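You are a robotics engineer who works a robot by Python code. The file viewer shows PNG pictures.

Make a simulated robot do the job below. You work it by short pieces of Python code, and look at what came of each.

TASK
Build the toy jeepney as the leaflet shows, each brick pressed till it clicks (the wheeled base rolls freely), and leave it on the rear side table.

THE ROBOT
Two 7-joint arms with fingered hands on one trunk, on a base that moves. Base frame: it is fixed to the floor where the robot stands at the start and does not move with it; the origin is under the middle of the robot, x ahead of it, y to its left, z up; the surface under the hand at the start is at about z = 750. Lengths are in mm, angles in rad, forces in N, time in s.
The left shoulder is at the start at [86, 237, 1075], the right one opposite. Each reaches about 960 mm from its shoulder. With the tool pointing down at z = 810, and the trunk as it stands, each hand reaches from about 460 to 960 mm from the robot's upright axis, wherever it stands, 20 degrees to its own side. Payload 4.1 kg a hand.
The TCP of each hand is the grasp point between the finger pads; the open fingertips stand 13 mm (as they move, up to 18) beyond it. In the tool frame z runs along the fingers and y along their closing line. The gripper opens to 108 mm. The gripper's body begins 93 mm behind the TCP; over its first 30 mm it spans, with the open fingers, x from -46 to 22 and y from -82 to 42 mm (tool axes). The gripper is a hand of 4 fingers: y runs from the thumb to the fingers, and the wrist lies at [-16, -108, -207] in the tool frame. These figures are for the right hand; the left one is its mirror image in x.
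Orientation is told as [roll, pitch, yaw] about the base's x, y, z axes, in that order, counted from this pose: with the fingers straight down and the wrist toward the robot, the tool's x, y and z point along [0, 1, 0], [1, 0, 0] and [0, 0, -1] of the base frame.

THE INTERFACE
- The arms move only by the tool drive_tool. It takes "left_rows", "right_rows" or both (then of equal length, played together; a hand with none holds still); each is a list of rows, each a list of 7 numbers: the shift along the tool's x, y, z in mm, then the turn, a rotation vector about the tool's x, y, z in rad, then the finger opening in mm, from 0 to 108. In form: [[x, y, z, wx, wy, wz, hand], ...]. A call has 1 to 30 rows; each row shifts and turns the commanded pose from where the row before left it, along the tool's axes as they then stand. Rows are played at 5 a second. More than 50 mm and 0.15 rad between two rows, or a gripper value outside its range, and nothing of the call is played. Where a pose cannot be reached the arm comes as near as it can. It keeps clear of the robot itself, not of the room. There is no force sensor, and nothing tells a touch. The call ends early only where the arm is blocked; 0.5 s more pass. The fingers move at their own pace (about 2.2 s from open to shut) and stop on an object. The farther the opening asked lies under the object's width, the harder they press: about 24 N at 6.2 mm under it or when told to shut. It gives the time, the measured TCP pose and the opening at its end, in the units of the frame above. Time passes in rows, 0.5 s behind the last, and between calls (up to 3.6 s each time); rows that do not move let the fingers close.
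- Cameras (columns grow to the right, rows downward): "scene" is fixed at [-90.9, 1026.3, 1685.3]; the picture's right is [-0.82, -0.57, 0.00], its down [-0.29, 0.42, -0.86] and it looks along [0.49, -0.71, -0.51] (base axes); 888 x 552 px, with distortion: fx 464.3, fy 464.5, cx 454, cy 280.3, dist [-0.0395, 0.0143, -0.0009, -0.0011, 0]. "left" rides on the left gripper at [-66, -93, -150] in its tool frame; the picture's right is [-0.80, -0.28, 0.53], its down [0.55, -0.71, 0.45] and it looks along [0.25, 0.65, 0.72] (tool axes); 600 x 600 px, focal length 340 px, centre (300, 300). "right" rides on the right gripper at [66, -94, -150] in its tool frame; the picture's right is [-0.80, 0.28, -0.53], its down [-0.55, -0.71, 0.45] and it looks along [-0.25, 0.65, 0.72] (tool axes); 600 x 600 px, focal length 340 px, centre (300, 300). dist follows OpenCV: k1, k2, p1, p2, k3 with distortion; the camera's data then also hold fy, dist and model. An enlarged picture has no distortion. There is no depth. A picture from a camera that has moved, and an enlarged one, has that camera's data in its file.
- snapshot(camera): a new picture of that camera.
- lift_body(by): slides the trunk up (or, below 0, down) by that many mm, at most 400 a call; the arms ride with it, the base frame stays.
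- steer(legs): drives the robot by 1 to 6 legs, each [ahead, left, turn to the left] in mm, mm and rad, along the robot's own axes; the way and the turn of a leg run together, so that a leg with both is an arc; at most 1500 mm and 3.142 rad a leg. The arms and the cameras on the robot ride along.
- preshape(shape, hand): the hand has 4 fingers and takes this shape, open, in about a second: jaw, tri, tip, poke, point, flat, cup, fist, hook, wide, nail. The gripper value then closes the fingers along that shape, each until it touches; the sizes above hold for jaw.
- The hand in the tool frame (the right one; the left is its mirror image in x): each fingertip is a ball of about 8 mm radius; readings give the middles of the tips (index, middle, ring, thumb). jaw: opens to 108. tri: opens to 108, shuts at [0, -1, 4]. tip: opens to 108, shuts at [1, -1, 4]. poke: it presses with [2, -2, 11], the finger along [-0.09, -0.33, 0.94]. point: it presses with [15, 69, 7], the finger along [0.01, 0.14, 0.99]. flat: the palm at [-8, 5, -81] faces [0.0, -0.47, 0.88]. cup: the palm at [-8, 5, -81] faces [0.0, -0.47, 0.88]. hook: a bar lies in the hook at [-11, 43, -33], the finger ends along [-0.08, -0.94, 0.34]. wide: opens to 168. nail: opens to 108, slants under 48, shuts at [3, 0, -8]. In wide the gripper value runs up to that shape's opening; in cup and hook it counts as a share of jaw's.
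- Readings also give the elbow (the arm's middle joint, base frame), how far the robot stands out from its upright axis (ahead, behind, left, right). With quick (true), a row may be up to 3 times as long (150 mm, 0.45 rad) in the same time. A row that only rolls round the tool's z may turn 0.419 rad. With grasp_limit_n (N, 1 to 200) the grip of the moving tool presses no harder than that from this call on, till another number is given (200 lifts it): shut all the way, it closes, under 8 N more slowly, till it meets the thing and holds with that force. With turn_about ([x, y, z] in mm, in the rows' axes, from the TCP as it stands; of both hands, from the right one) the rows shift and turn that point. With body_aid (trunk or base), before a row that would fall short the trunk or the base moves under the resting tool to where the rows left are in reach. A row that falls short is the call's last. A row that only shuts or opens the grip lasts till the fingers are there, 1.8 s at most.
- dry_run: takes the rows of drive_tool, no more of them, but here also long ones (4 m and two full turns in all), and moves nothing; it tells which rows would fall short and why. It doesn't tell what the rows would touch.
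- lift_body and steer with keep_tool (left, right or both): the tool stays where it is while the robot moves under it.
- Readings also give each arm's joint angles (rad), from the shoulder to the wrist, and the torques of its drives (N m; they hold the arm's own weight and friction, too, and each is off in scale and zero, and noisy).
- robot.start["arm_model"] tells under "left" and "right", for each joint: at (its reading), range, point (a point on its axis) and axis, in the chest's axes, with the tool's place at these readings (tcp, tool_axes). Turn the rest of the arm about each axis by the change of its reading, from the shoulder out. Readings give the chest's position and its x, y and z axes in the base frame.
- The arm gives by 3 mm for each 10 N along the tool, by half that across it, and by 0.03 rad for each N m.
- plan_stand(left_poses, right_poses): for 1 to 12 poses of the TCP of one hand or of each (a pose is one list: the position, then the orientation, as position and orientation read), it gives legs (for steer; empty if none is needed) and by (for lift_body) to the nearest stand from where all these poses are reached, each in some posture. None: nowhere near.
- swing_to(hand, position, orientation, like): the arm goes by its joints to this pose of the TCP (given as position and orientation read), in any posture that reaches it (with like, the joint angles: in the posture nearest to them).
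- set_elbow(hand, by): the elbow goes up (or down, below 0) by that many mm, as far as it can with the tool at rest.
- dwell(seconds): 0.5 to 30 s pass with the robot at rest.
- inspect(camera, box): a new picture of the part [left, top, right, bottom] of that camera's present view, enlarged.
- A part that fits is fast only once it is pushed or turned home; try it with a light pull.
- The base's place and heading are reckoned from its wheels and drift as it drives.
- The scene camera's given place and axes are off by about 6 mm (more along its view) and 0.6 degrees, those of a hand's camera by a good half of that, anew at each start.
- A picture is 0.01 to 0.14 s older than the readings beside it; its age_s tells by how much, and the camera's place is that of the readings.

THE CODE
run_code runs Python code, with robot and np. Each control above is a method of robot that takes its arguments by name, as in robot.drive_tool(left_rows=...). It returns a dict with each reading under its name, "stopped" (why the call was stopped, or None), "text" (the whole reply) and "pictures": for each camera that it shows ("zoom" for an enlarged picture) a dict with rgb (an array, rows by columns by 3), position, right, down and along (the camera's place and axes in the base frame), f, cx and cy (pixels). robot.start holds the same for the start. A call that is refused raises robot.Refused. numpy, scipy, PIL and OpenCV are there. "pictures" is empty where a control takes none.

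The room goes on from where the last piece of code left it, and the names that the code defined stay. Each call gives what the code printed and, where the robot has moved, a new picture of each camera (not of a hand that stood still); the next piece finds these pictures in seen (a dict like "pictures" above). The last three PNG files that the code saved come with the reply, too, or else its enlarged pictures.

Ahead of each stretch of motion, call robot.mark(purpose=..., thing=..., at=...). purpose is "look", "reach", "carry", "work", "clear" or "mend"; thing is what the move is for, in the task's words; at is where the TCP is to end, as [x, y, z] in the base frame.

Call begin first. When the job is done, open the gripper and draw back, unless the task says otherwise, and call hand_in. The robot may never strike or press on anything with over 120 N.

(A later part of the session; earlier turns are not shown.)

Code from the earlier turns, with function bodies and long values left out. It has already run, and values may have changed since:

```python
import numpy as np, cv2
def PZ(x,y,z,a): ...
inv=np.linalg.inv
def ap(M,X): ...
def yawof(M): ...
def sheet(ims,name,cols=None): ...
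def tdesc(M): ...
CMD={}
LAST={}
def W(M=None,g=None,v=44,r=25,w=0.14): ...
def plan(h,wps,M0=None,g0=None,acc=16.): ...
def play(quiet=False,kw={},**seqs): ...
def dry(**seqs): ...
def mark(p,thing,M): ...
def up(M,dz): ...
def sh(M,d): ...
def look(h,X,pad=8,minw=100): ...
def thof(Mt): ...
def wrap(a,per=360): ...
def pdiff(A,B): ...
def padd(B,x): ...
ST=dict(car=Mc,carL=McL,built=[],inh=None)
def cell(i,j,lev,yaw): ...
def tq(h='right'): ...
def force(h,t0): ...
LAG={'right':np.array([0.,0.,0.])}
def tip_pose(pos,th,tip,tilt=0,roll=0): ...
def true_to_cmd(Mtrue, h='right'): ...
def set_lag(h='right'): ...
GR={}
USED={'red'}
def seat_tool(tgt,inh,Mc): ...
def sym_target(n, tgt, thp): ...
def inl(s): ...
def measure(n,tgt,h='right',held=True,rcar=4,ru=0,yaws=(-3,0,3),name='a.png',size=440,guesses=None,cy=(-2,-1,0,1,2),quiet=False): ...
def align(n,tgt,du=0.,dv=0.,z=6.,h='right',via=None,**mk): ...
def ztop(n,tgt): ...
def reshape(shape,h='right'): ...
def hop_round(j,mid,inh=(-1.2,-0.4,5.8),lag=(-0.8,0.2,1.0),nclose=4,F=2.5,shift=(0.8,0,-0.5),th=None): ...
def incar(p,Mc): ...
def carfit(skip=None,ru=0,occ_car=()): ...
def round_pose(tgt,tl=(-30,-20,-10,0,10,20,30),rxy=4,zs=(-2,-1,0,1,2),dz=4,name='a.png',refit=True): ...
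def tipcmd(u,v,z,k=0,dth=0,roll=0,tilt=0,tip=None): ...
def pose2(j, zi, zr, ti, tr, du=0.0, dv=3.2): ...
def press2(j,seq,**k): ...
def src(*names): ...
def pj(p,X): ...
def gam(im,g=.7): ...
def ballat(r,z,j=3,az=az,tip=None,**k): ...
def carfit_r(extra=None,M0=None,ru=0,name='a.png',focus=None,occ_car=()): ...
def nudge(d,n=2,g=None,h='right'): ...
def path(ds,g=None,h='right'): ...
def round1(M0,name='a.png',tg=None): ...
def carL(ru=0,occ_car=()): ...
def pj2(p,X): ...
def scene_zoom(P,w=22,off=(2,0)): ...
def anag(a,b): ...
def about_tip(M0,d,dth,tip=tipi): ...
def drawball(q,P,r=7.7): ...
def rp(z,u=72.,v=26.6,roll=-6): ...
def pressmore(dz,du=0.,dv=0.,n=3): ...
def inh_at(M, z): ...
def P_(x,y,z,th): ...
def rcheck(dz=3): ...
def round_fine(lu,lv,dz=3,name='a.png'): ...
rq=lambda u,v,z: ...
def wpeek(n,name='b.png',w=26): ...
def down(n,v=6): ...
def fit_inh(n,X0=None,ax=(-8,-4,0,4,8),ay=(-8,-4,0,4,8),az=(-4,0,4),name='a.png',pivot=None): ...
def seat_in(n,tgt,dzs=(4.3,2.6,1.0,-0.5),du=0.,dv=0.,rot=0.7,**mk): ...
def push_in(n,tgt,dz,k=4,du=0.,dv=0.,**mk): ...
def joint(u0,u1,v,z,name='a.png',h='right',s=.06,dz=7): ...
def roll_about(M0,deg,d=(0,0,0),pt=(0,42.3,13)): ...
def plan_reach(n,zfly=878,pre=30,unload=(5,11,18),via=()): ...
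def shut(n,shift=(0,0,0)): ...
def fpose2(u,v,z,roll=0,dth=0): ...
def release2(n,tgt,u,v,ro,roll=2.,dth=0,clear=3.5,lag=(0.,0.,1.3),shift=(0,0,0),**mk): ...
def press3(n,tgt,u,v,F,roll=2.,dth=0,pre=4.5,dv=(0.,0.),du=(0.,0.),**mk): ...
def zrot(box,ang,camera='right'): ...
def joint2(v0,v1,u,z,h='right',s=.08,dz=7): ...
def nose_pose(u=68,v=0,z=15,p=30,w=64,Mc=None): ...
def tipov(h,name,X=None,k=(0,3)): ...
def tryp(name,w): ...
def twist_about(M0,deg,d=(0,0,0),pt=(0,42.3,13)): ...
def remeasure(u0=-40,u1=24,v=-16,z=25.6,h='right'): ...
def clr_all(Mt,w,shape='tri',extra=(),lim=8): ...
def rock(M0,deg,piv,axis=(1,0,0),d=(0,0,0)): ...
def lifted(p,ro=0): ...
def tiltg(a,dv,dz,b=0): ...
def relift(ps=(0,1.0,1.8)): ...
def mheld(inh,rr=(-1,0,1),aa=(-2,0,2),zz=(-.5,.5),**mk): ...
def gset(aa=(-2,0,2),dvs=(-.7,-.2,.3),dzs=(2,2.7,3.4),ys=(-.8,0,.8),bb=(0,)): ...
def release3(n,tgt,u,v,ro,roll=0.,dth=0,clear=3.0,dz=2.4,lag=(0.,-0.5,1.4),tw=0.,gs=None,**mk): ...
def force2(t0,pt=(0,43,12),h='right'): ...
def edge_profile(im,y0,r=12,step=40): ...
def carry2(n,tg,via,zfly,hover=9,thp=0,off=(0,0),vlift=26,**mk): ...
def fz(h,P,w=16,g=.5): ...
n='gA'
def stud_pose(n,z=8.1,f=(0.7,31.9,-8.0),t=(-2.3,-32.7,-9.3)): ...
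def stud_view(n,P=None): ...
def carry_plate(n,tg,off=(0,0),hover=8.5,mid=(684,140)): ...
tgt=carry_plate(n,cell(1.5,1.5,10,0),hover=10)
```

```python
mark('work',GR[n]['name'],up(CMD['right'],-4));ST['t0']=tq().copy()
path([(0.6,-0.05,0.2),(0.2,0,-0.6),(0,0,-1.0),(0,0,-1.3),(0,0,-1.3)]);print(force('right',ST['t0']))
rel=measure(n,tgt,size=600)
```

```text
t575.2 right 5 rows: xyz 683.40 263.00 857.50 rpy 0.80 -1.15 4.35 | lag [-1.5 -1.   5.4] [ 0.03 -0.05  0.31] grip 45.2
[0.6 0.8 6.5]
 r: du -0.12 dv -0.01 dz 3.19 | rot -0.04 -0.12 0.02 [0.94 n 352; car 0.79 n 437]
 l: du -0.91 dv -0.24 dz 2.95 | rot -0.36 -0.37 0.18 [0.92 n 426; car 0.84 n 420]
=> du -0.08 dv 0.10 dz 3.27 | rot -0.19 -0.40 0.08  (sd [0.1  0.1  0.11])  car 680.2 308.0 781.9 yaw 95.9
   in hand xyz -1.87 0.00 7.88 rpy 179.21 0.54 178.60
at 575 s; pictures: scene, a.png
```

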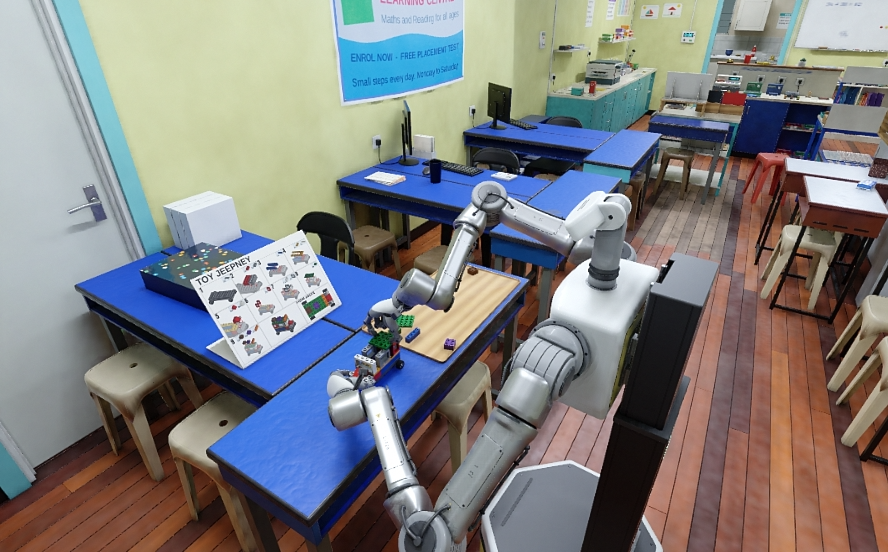

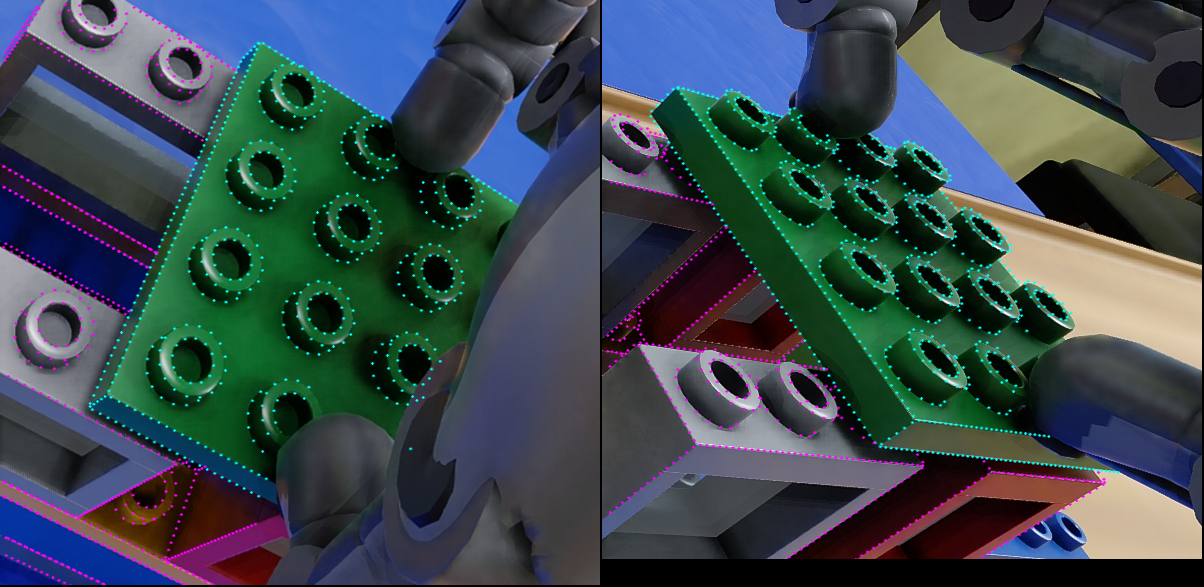

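```python
path([(0,0,-2.2),(0,0,-2.2)]);print(force('right',ST['t0']),LAST['right_fingertips'])
def mplate(dzs=(0,.8,1.6,2.4,3.2),name='a.png'):
    rel=measure(n,tgt,held=False,guesses=[tiltg(a,0,dz,b) for a in(-2.5,0,2.5) for b in(-2.5,0,2.5) for dz in dzs],size=600,name=name);return rel
rel=mplate()
```

```text
t576.1 right 2 rows: xyz 683.40 262.10 856.00 rpy 0.86 -1.32 4.47 | lag [-1.5 -1.9  8.3] [ 0.1  -0.21  0.43] grip 46.0
[-2.4  0.6 15.7] [[-0.4, 29.8, -9.1], [-8.9, -3.4, -60.6], [-27.0, -5.0, -70.2], [-1.4, -31.1, -9.3]]
 r: du -0.09 dv 0.34 dz 2.87 | rot -0.64 -0.50 -0.05 [0.93 n 352; car 0.81 n 431]
 l: du -0.77 dv -0.22 dz 2.73 | rot -0.64 -0.63 0.14 [0.90 n 417; car 0.85 n 406]
=> du -0.02 dv 0.29 dz 3.03 | rot -0.50 -0.64 0.01  (sd [0.1  0.11 0.11])  car 680.1 308.4 782.2 yaw 95.9
   tips [[-47.7, -29.3, 83.9], [-56.3, 5.4, 134.4], [-47.2, 31.6, 82.5]]
at 576 s; pictures: scene, a.png
```

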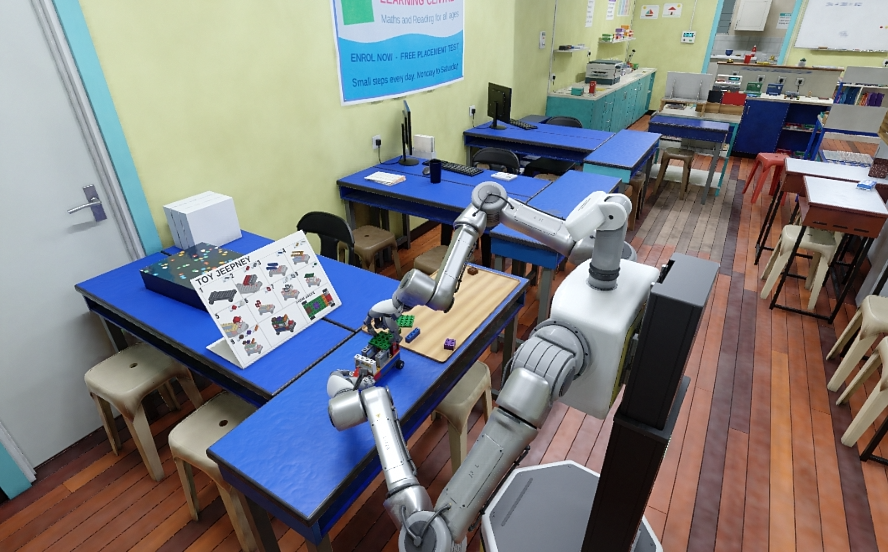

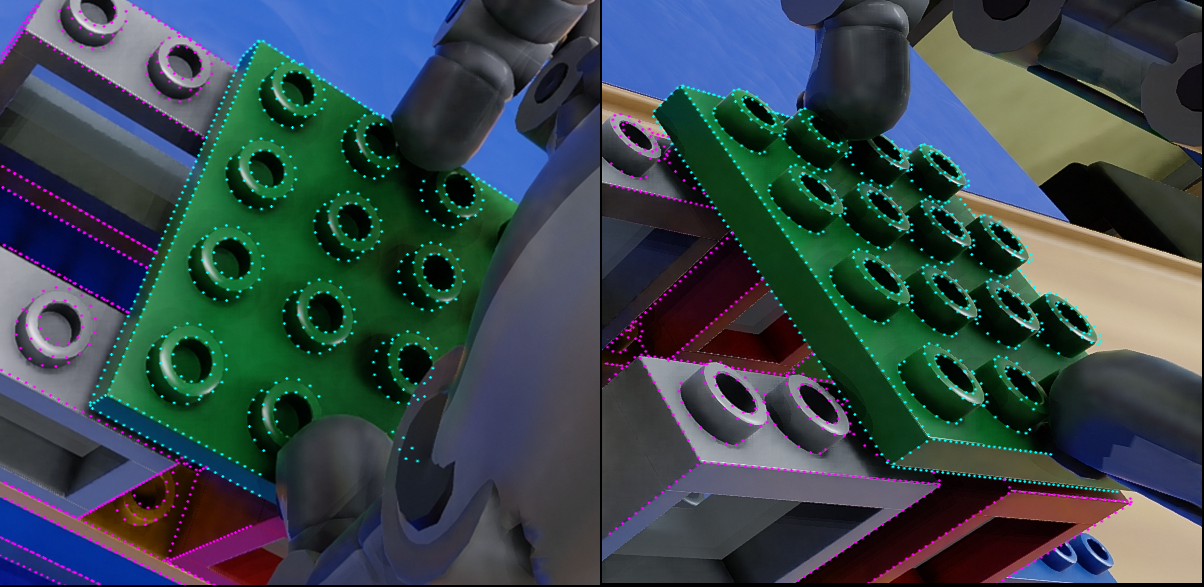

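```python
M0=CMD['right'];mark('work',GR[n]['name'],up(M0,-7))
S=[(rock(M0,a,(-48,0,73),d=(0,0,-z)),0.) for a,z in((.3,2.3),(.6,4.6),(.8,7))]
play(right=S);print(force('right',ST['t0']),LAST['right_fingertips']);rel=mplate()
```

```text
t577.2 right 3 rows: xyz 684.60 263.50 855.50 rpy 1.09 -0.92 4.18 | lag [-0.2 -0.5 14.8] [ 0.38 -0.59  0.15] grip 47.2
[-4.5 -0.4 27.6] [[1.8, 29.8, -10.5], [-8.9, -3.4, -60.6], [-27.0, -5.0, -70.2], [-2.0, -32.1, -9.1]]
 r: du -0.06 dv 0.00 dz 1.76 | rot -1.83 -1.44 -0.01 [0.91 n 352; car 0.79 n 427]
 l: du -0.88 dv -0.34 dz 1.54 | rot -2.22 -1.46 0.24 [0.90 n 411; car 0.85 n 414]
=> du -0.04 dv 0.05 dz 1.86 | rot -2.01 -1.53 0.06  (sd [0.1  0.1  0.11])  car 680.2 309.5 781.7 yaw 95.9
   tips [[-45.9, -30.7, 83.1], [-56.6, 3.6, 132.5], [-47.8, 31.3, 80.8]]
at 577 s; pictures: scene, a.png
```

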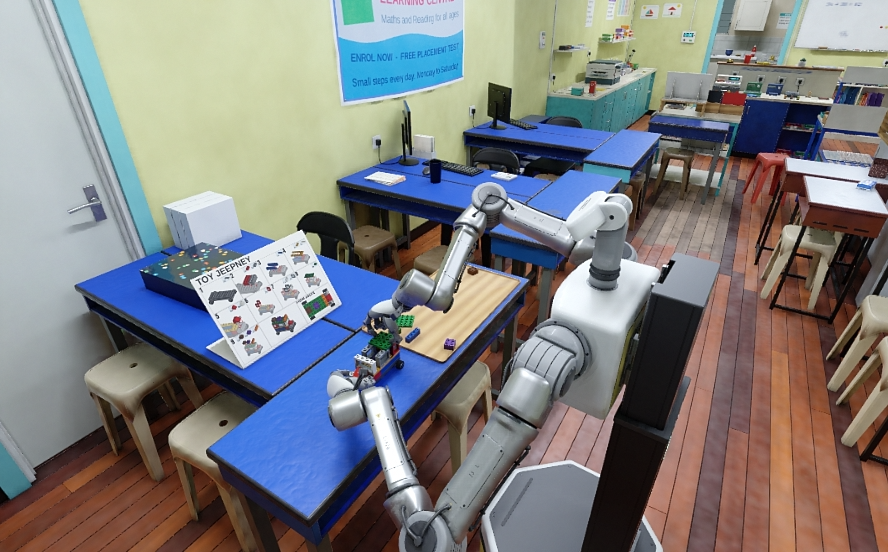

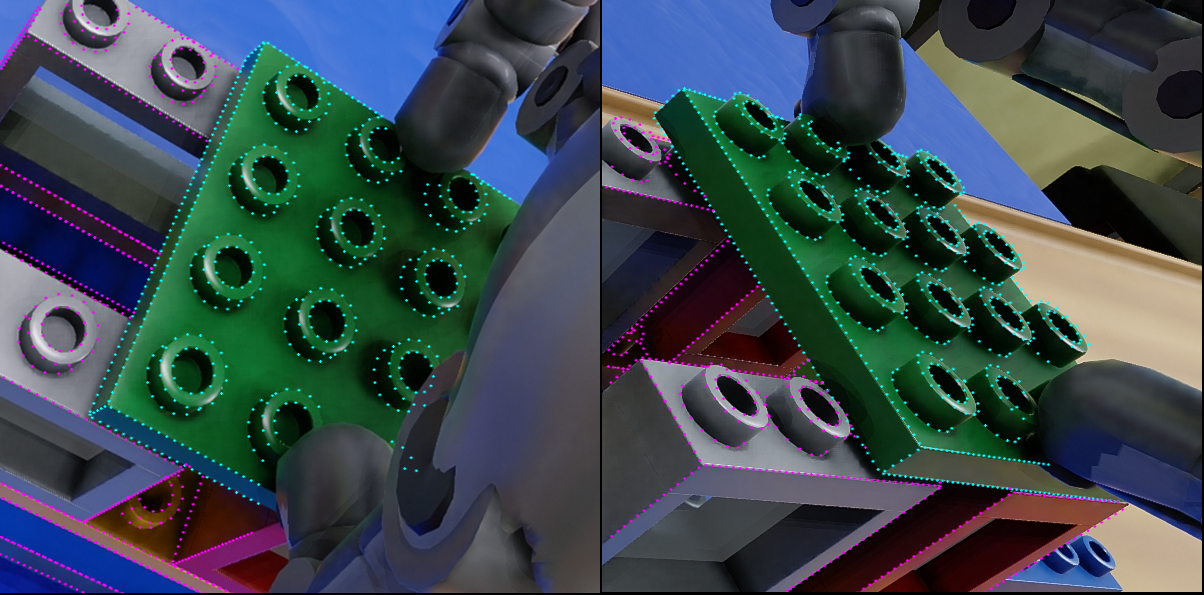

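```python
M0=CMD['right'];mark('work',GR[n]['name'],up(M0,-4))
S=[(rock(M0,a,(-48,0,73),d=(0,0,-z)),0.) for a,z in((1.5,1.2),(3,2.4),(4.2,3.6))]
play(right=S);print(force('right',ST['t0']),LAST['right_fingertips']);rel=mplate()
```

```text
t578.5 right 3 rows: xyz 684.90 264.30 853.50 rpy 0.97 2.12 4.07 | lag [ 1.1  0.4 16.3] [ 0.48 -1.75  0.02] grip 47.7
[-0.7  1.3 30.2] [[0.9, 28.4, -11.5], [-8.9, -3.4, -60.6], [-27.0, -5.0, -70.2], [-2.0, -32.1, -9.1]]
 r: du -0.05 dv 0.27 dz 1.61 | rot -2.03 -1.41 0.01 [0.93 n 348; car 0.77 n 428]
 l: du -0.74 dv -0.26 dz 1.59 | rot -2.24 -1.52 0.34 [0.87 n 410; car 0.84 n 415]
=> du 0.03 dv 0.27 dz 1.88 | rot -2.01 -1.56 0.09  (sd [0.1  0.1  0.11])  car 679.1 309.3 781.2 yaw 96.0
   tips [[-47.0, -30.5, 81.6], [-56.7, -0.2, 131.6], [-47.7, 30.1, 81.4]]
at 578 s; pictures: scene, right, a.png
```

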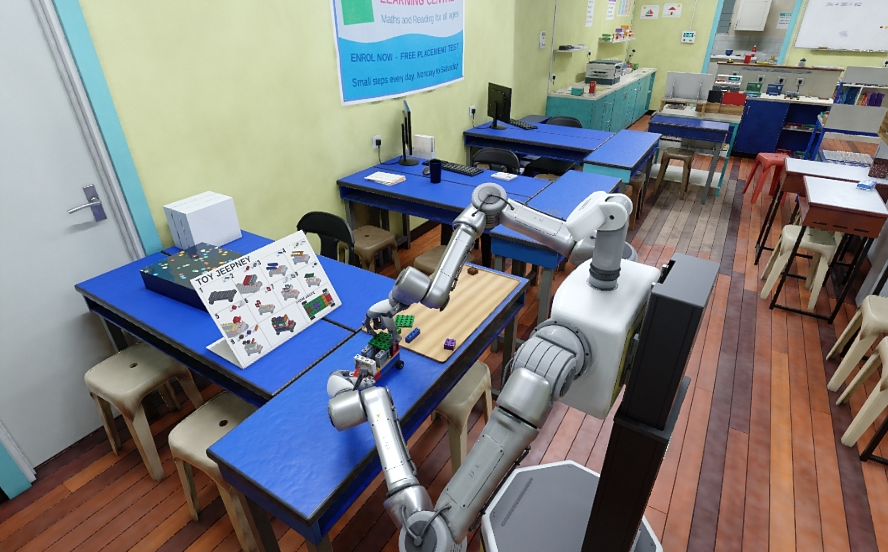

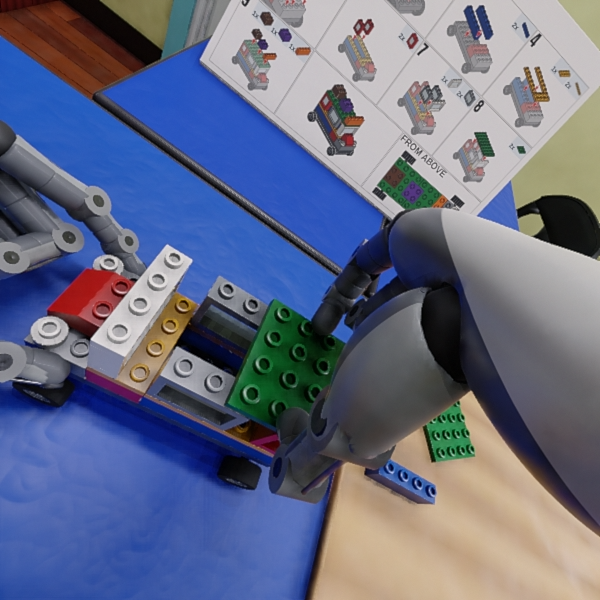

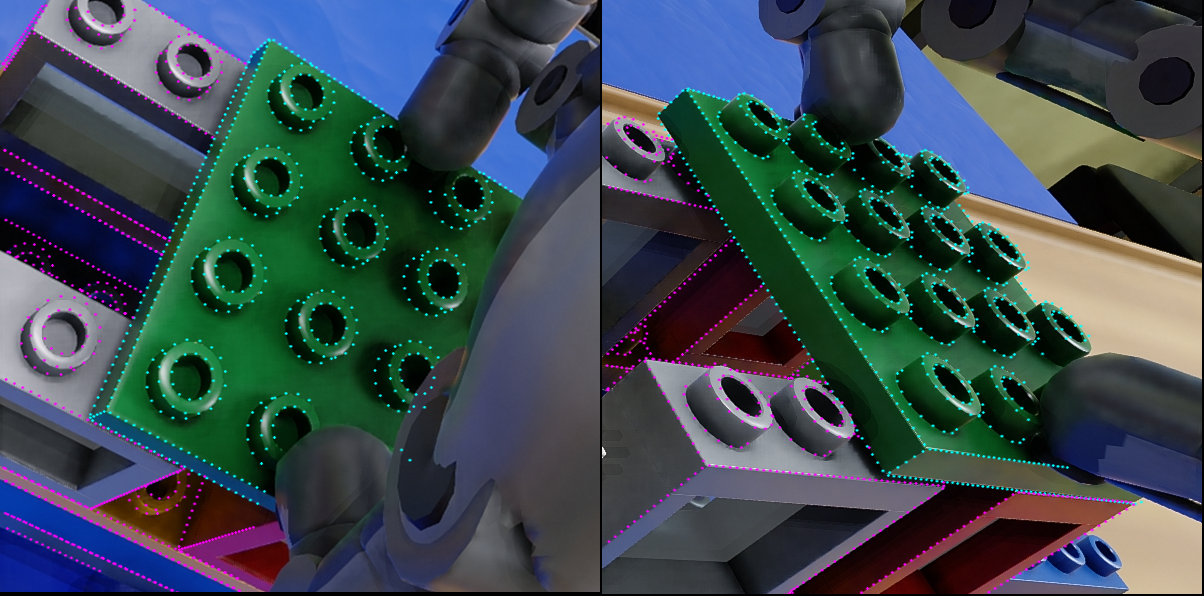

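```python
relA=rel.copy();ST['built'].append(('gA',relA));B=dict(ST['built'])
for k in ('gwB','gwA'):
    print(k)
    try: r_=measure(k,B[k],held=False,name='b.png' if k=='gwB' else None,size=560);print('   rear stud top at',np.round(ap(r_,[[-16,0,42],[16,0,42]]),2).tolist())
    except Exception as e: print('err',e)
ST['built'].pop()
print('sockets',np.round(ap(relA,[[a,b,0] for a in(-24,24) for b in(-24,24)]),2).tolist())
q=look('left',ap(ST['carL'],np.array([[a,b,c] for a in(-30,-8) for b in(-34,-14) for c in(58,76)])),1,minw=30)
q2=look('right',ap(ST['car'],np.array([[a,b,c] for a in(-30,0) for b in(-34,-14) for c in(58,76)])),1,minw=30)
sheet([gam(q['rgb'],.45),gam(q2['rgb'],.5)],'a.png')
```

```text
gwB
 r: du 0.04 dv -0.48 dz -1.10 | rot 0.72 -0.13 -0.20 [0.95 n 176; car 0.80 n 405]
 l: du -1.36 dv -1.29 dz -1.22 | rot 0.39 0.10 -0.58 [0.92 n 148; car 0.85 n 412]
=> du 0.07 dv -0.21 dz -0.56 | rot 0.63 -0.15 -0.12  (sd [0.12 0.22 0.15])  car 679.1 309.3 781.1 yaw 96.0
   tips [[-47.0, -30.7, 81.6], [-56.7, -0.4, 131.7], [-47.7, 29.9, 81.5]]
   rear stud top at [[7.95, -24.71, 67.08], [-24.05, -24.64, 66.99]]
gwA
 r: du -0.04 dv -0.13 dz -0.43 | rot -0.52 0.01 -0.20 [0.94 n 248; car 0.80 n 376]
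 l: du -1.28 dv -0.41 dz -0.69 | rot -0.28 0.15 -0.19 [0.96 n 185; car 0.85 n 376]
=> du -0.02 dv 0.02 dz -0.07 | rot -0.43 -0.01 -0.03  (sd [0.11 0.09 0.14])  car 679.1 309.3 781.1 yaw 96.0
   tips [[-47.0, -30.5, 81.7], [-56.7, -0.1, 131.7], [-47.7, 30.1, 81.4]]
   rear stud top at [[7.97, 24.33, 67.53], [-24.03, 24.35, 67.52]]
sockets [[-24.0, 24.31, 65.69], [-23.95, -23.67, 67.38], [-71.98, 24.21, 64.39], [-71.93, -23.77, 66.08]]
at 578 s; pictures: b.png, a.png
```

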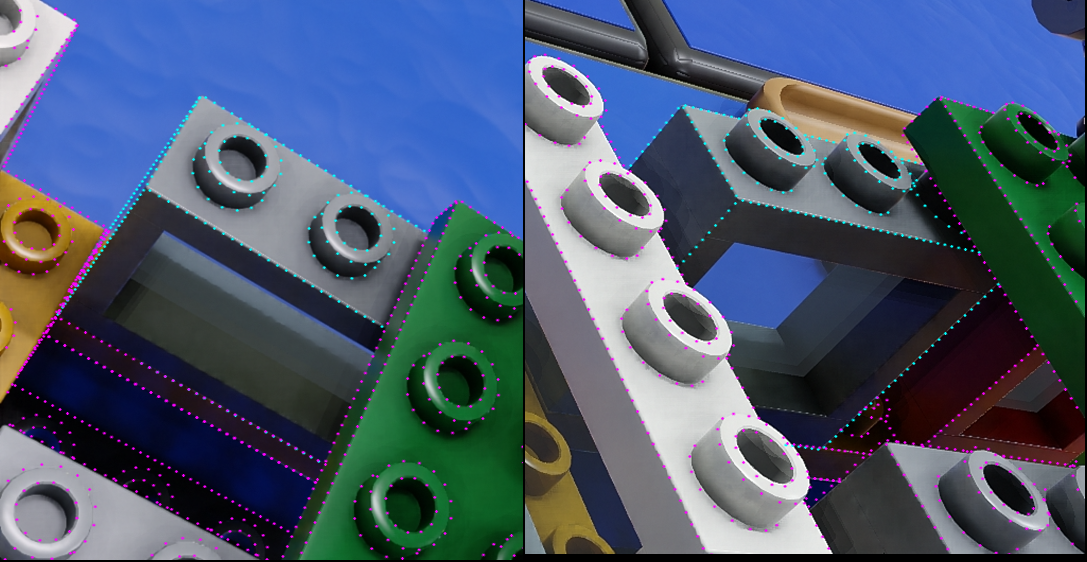

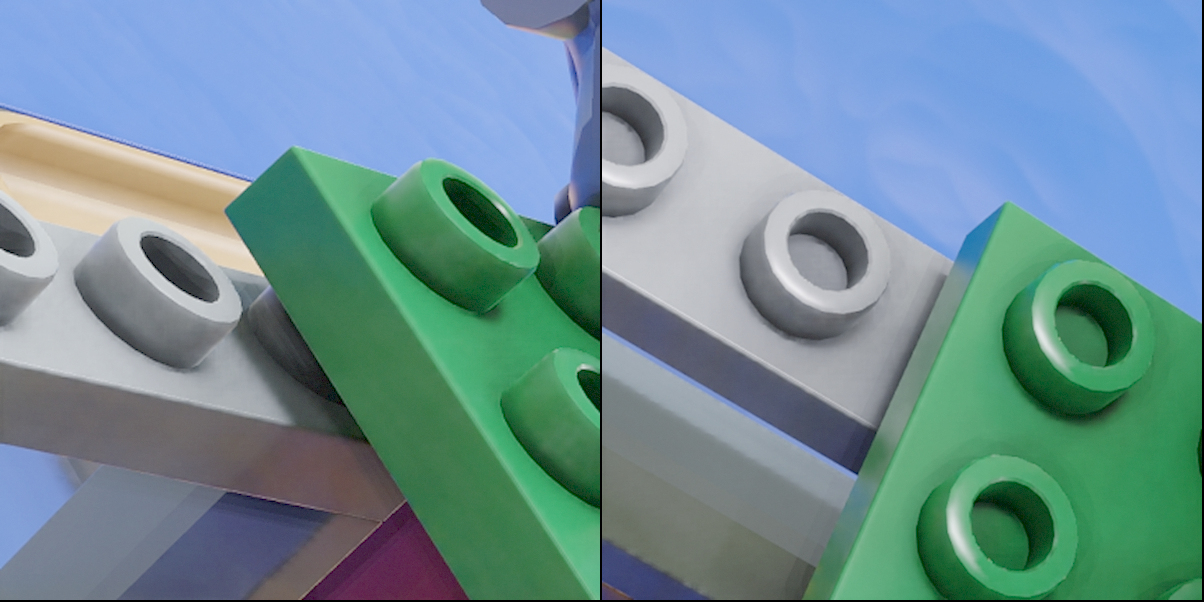

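```python
M0=CMD['right'];mark('mend',GR[n]['name'],up(M0,39))
S=[(rock(M0,a,(-48,0,73),d=(0,0,z)),g) for a,z,g in((-1.5,4,0.),(-3,8,0.),(-4,12,0.),(-4.5,15.5,50),(-4.5,20,52),(-4.5,29,56),(-4.5,39,60))]
play(right=S,quiet=True);reshape('tri');LAG['right']=np.array([-0.3,-0.6,1.7])
Mc=ST['Mc'];Mf=PZ(*Mc[:3,3],yawof(Mc))
Mq=true_to_cmd(tip_pose(ap(Mf,[-33,0,65.3]),yawof(Mc)-90,(0,0,4.2),0.3,0));print(tdesc(Mq),clr_all(Mq,76,extra=[('gA',relA)]))
mark('mend',GR[n]['name'],Mq)
s=plan('right',[W(up(Mq,18),78,v=10,r=2),W(Mq,76,v=7)]);play(right=s,kw=dict(grasp_limit_n=200));ST['t0']=tq().copy()
relA=mplate();set_lag()
def wins(ks=('gwB','gwA'),name='b.png'):
    ST['built'].append(('gA',relA));B=dict(ST['built']);keep={k:ST.get(k) for k in('rel','err')}
    for k in ks:
        print(k)
        try: r_=measure(k,B[k],held=False,name=name if k==ks[0] else None,size=560);print('   stud tops',np.round(ap(r_,[[-16,0,42],[16,0,42]]),2).tolist())
        except Exception as e: print('err',e)
    ST['built'].pop();ST.update(keep);print('sockets',np.round(ap(relA,[[a,b,0] for a in(-24,24) for b in(-24,24)]),2).tolist())
wins(('gwB',))
```

```text
xyz 682.83 277.12 848.90 rpy 0.00 0.30 6.01 {'rwB-middle': 7.9, 'gwB-index': 6.5, 'gwA-thumb': 6.5, 'gA-middle': 7.2, 'gA-thumb': 5.2, 'gA-index': 7.4}
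t582.8 right 5 rows: xyz 682.30 275.70 851.60 rpy -0.06 0.23 6.25 | lag [-0.5 -1.4  2.7] [-0.05 -0.08  0.23] grip 75.2
 r: du -0.03 dv 0.28 dz 1.88 | rot -2.52 -1.36 0.05 [0.93 n 321; car 0.85 n 397]
 l: du -0.72 dv -0.20 dz 1.55 | rot -2.25 -1.68 0.23 [0.91 n 480; car 0.82 n 408]
=> du 0.07 dv 0.25 dz 1.87 | rot -2.22 -1.73 0.11  (sd [0.11 0.1  0.11])  car 679.7 309.0 781.5 yaw 96.0
   tips [[-23.8, -44.9, 65.5], [-41.9, -45.5, 65.6], [-38.2, 47.0, 65.3]]
gwB
 r: du -0.11 dv -0.94 dz -1.15 | rot 0.24 0.00 -0.30 [0.96 n 177; car 0.86 n 414]
 l: du -1.23 dv -1.03 dz -1.12 | rot 0.47 0.08 -0.42 [0.93 n 148; car 0.85 n 443]
=> du 0.01 dv -0.21 dz -0.51 | rot 0.56 -0.08 -0.18  (sd [0.13 0.24 0.15])  car 679.7 309.0 781.5 yaw 96.0
   tips [[-23.8, -44.9, 65.5], [-41.9, -45.6, 65.6], [-38.2, 46.9, 65.4]]
   stud tops [[7.95, -24.67, 67.11], [-24.05, -24.57, 67.06]]
sockets [[-23.97, 24.3, 65.66], [-23.91, -23.67, 67.52], [-71.95, 24.18, 64.21], [-71.89, -23.79, 66.07]]
at 583 s; pictures: scene, right, a.png, b.png
```

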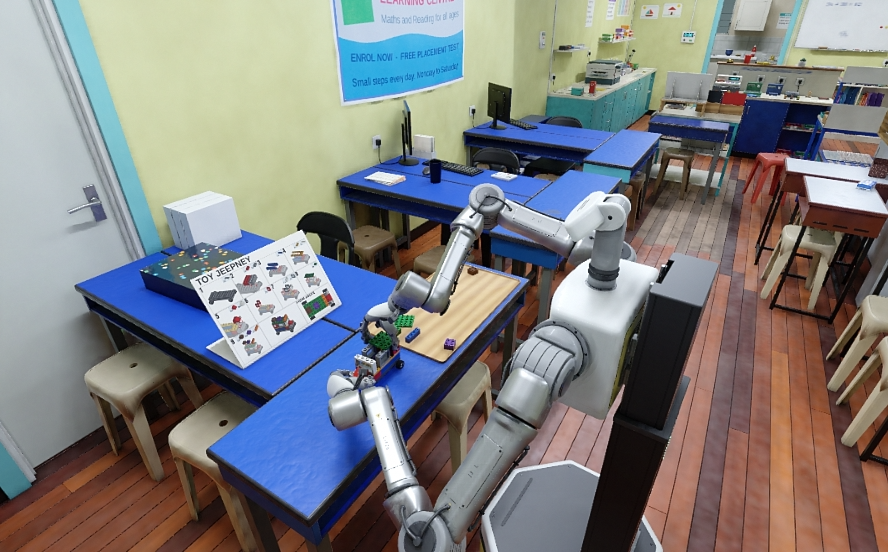

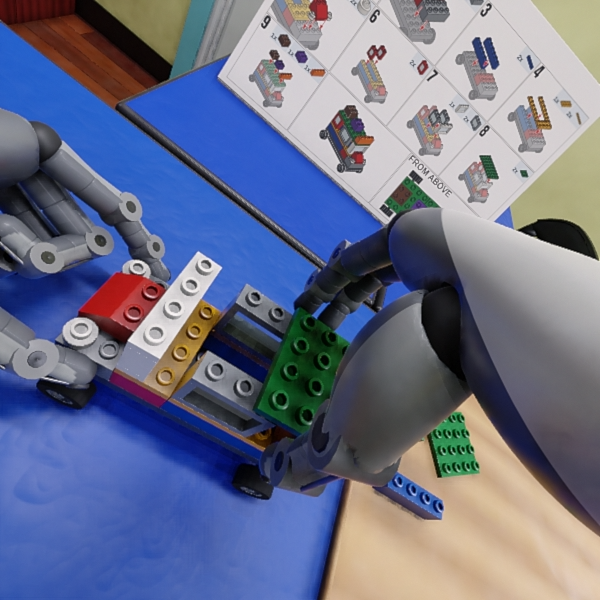

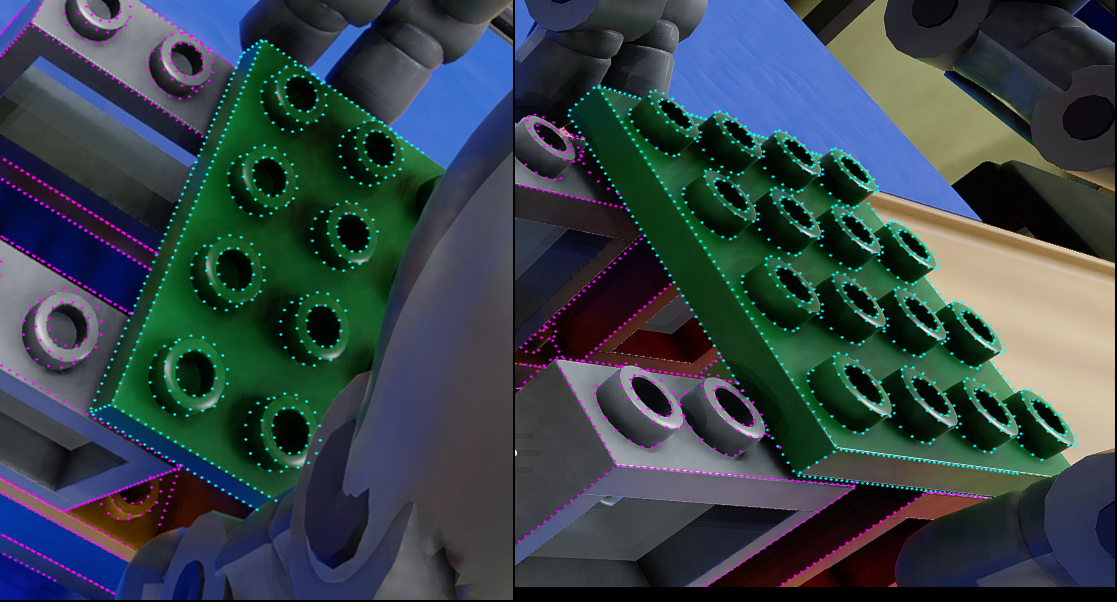

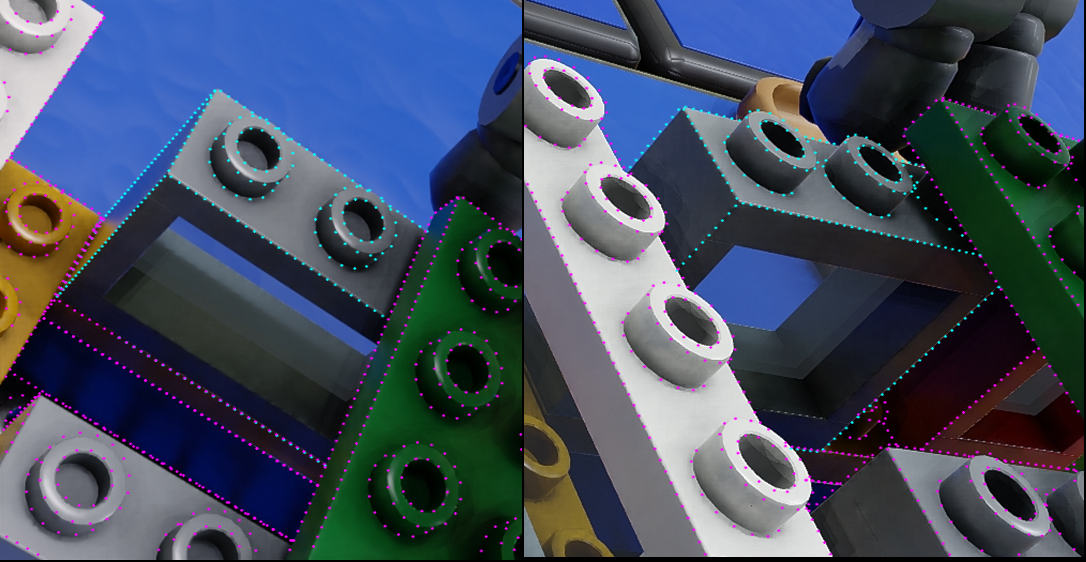

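```python
M1=sh(CMD['right'],ST['car'][:3,:3]@np.array([0,-0.6,-0.3]))
play(right=[(M1,72),(M1,68),(M1,64.5),(M1,61)],kw=dict(grasp_limit_n=200));print(force('right',ST['t0']))
relA=mplate();wins(('gwB',))
```

```text
t584.5 right 4 rows: xyz 683.00 275.40 850.10 rpy 0.06 0.23 6.25 | lag [-0.4 -1.8  1.5] [ 0.06 -0.06  0.23] grip 62.0
[ 0.7  0.4 -1.2]
 r: du -0.02 dv 0.11 dz 2.31 | rot -2.12 -1.36 -0.03 [0.95 n 291; car 0.85 n 403]
 l: du -0.08 dv -0.01 dz 2.21 | rot -2.45 -1.59 0.26 [0.90 n 409; car 0.90 n 407]
=> du -0.00 dv 0.04 dz 2.23 | rot -2.37 -1.58 0.11  (sd [0.11 0.11 0.11])  car 680.1 309.4 781.8 yaw 96.2
   tips [[-23.2, -39.0, 64.1], [-41.3, -39.2, 64.1], [-36.1, 38.8, 65.8]]
gwB
 r: du -0.15 dv -0.71 dz -0.82 | rot -0.39 -0.01 -0.34 [0.96 n 173; car 0.86 n 415]
 l: du -1.61 dv -1.46 dz -0.83 | rot -0.77 0.32 -0.72 [0.93 n 144; car 0.86 n 387]
=> du -0.08 dv -0.34 dz -0.17 | rot -0.49 -0.01 -0.26  (sd [0.14 0.23 0.16])  car 680.1 309.4 781.8 yaw 96.2
   tips [[-23.2, -39.0, 64.1], [-41.3, -39.1, 64.0], [-36.1, 38.8, 65.7]]
   stud tops [[7.92, -24.06, 67.43], [-24.08, -23.91, 67.42]]
sockets [[-24.04, 24.08, 65.9], [-23.98, -23.88, 67.88], [-72.02, 23.97, 64.58], [-71.96, -23.99, 66.56]]
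at 584 s; pictures: scene, right, a.png, b.png
```

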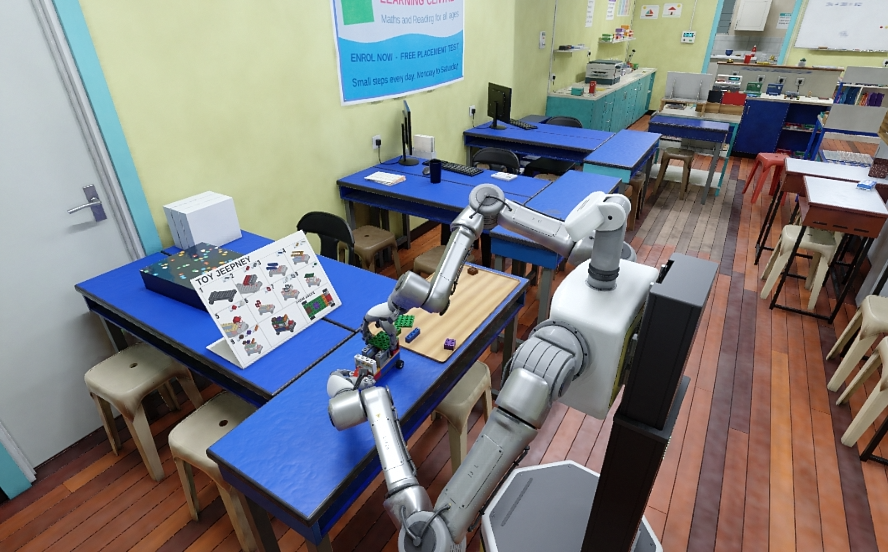

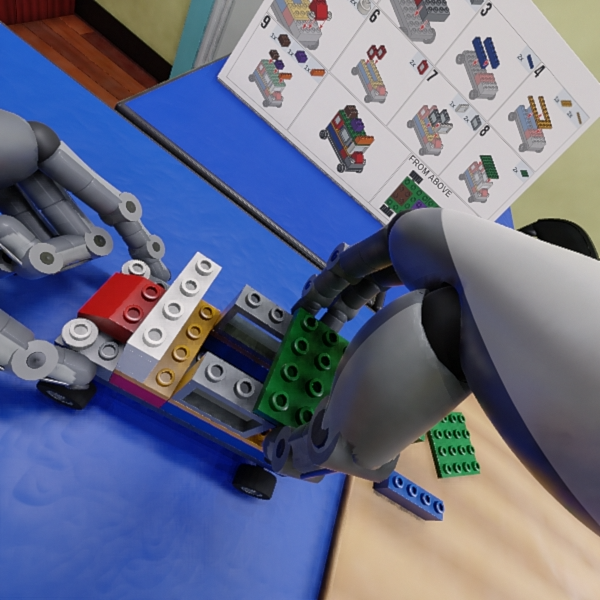

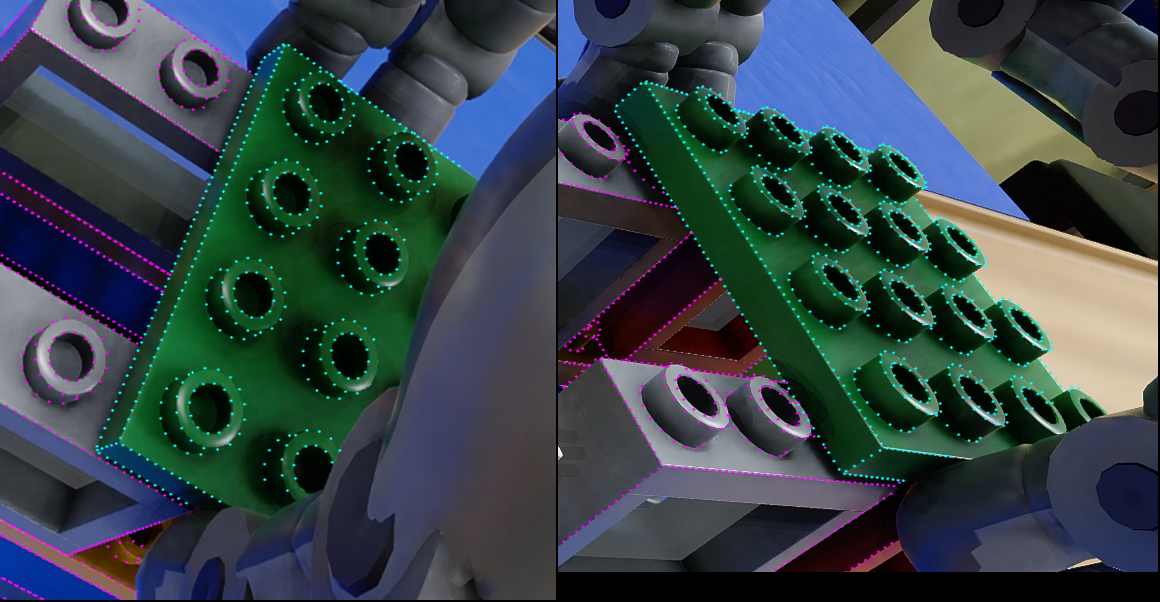

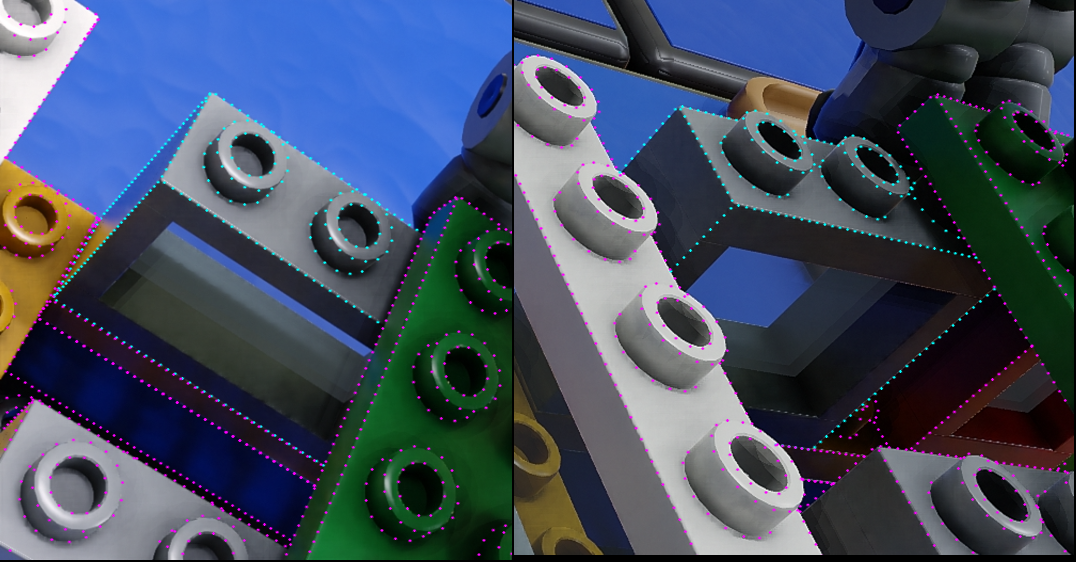

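```python
M0=CMD['right'];LAG['right']=np.array([-0.3,-0.8,1.7]);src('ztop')
A=fpose2(-48,-5.2,ztop(n,tgt)+2.4+4.5,1.0);mark('work',GR[n]['name'],A)
s=[(M0,67),(up(M0,1),73),(up(M0,5),76)]
s+=plan('right',[W(up(M0,A[2,3]+3-M0[2,3]),76,v=12,r=3),W(A,70,v=12)],M0=s[-1][0],g0=76)+[(A,70)]
play(right=s);ST['t0']=tq().copy();relA=mplate();set_lag();wins(('gwB',))
```

```text
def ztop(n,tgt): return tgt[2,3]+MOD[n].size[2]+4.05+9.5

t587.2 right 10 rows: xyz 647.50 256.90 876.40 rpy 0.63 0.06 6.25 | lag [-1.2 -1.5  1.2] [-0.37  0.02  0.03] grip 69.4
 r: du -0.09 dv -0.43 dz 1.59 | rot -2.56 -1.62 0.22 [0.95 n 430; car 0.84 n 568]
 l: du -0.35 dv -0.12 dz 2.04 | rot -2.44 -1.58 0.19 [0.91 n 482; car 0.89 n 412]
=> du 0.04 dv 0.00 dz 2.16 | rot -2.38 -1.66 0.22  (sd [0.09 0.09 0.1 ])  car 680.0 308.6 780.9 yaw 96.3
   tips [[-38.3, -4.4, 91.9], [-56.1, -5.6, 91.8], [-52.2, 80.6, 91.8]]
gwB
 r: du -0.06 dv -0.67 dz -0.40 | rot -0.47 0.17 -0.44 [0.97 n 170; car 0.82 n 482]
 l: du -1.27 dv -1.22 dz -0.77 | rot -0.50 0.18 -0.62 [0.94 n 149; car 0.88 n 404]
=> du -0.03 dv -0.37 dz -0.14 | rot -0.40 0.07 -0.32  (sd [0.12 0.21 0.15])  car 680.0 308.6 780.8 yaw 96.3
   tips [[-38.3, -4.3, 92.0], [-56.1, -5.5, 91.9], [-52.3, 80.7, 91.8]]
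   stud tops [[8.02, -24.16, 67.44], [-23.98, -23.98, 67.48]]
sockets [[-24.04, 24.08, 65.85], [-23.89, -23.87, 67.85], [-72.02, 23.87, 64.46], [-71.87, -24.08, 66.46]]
at 587 s; pictures: scene, right, a.png, b.png
```

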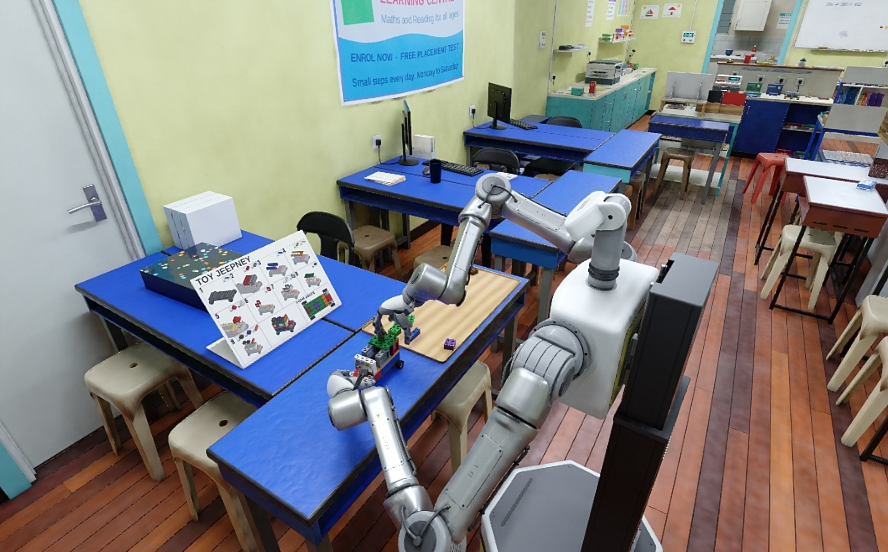

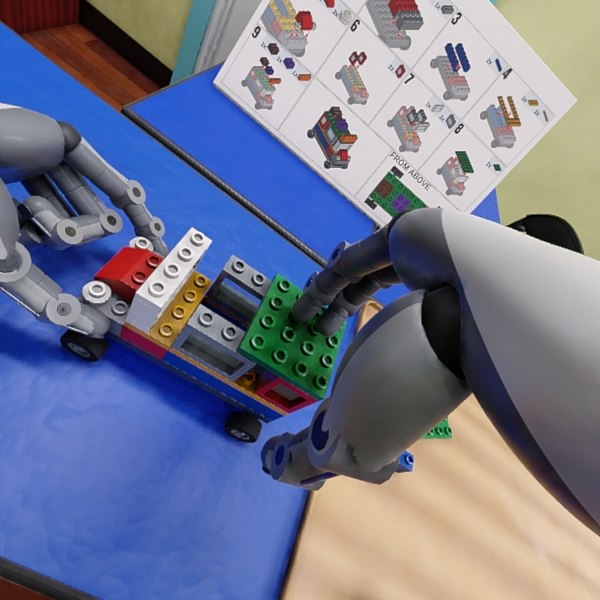

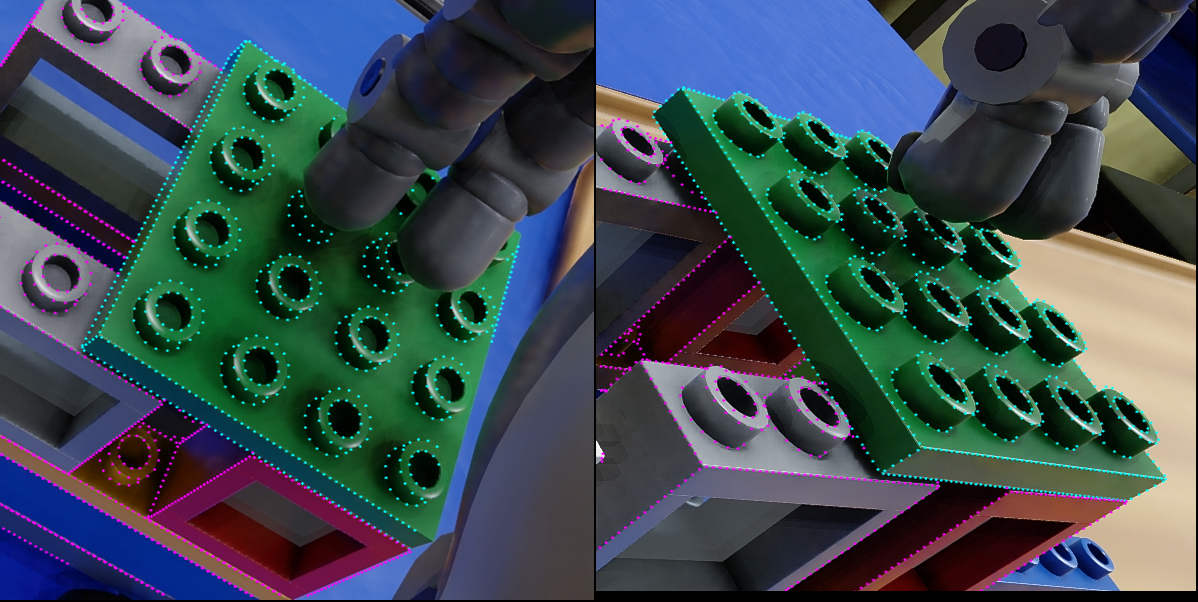

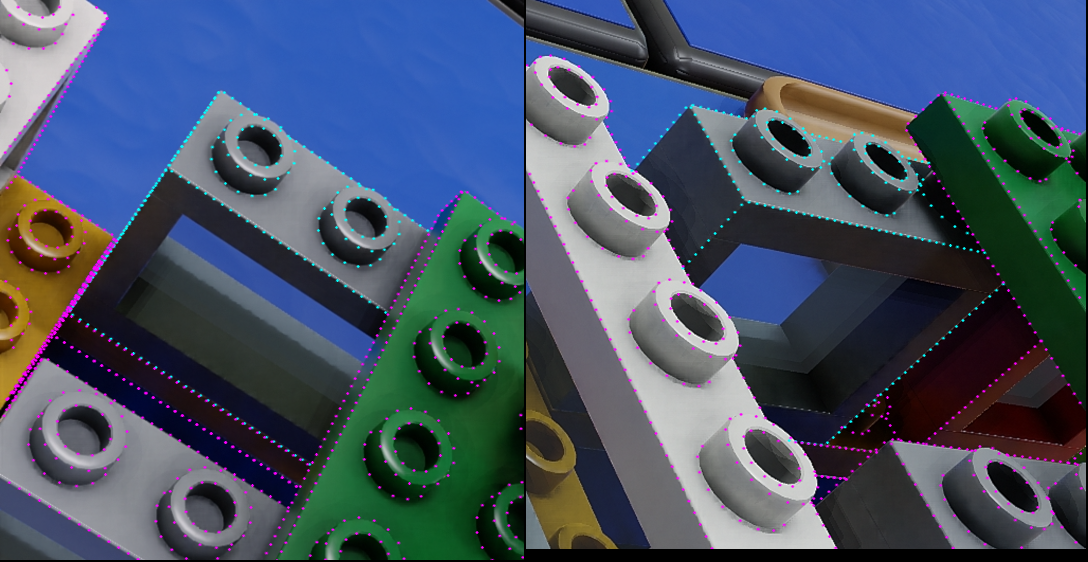

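```python
def pressP(n,tgt,u,v,F,roll=1.,dth=0,pre=4.,dv=(0.,0.)):
    zt=ztop(n,tgt);z1=zt-F*0.52;k=max(3,int(np.ceil((zt+pre-z1)/3.2)));f=np.linspace(0,1,k+1)
    S=[(fpose2(u,v+dv[0]+(dv[1]-dv[0])*a,zt+pre+(z1-zt-pre)*a,roll,dth),70) for a in f]
    mark('work',GR[n]['name'],S[-1][0]);play(right=S);print('   force',force('right',ST['t0']),force2(ST['t0']))
pressP(n,tgt,-48.3,-5.0,38,roll=1.5,dv=(0,1.2));relA=mplate()
```

```text
t589.5 right 9 rows: xyz 648.70 257.90 866.20 rpy 1.32 -3.04 6.65 | lag [ 1.1  0.6 18. ] [ 0.16 -3.04  0.32] grip 69.9
   force [-2.1  5.1 35.7] [-3.3  4.2 33.9]
 r: du -0.12 dv 0.00 dz -0.13 | rot 0.14 -0.08 -0.01 [0.95 n 398; car 0.81 n 626]
 l: du -0.41 dv -0.08 dz -0.23 | rot 0.16 -0.24 0.09 [0.92 n 434; car 0.91 n 418]
=> du -0.10 dv 0.05 dz -0.09 | rot 0.18 -0.23 0.05  (sd [0.09 0.1  0.1 ])  car 679.7 310.2 781.3 yaw 96.5
   tips [[-38.4, -4.8, 84.1], [-57.4, -6.5, 84.2], [-52.6, 80.0, 79.6]]
at 589 s; pictures: scene, right, a.png
```

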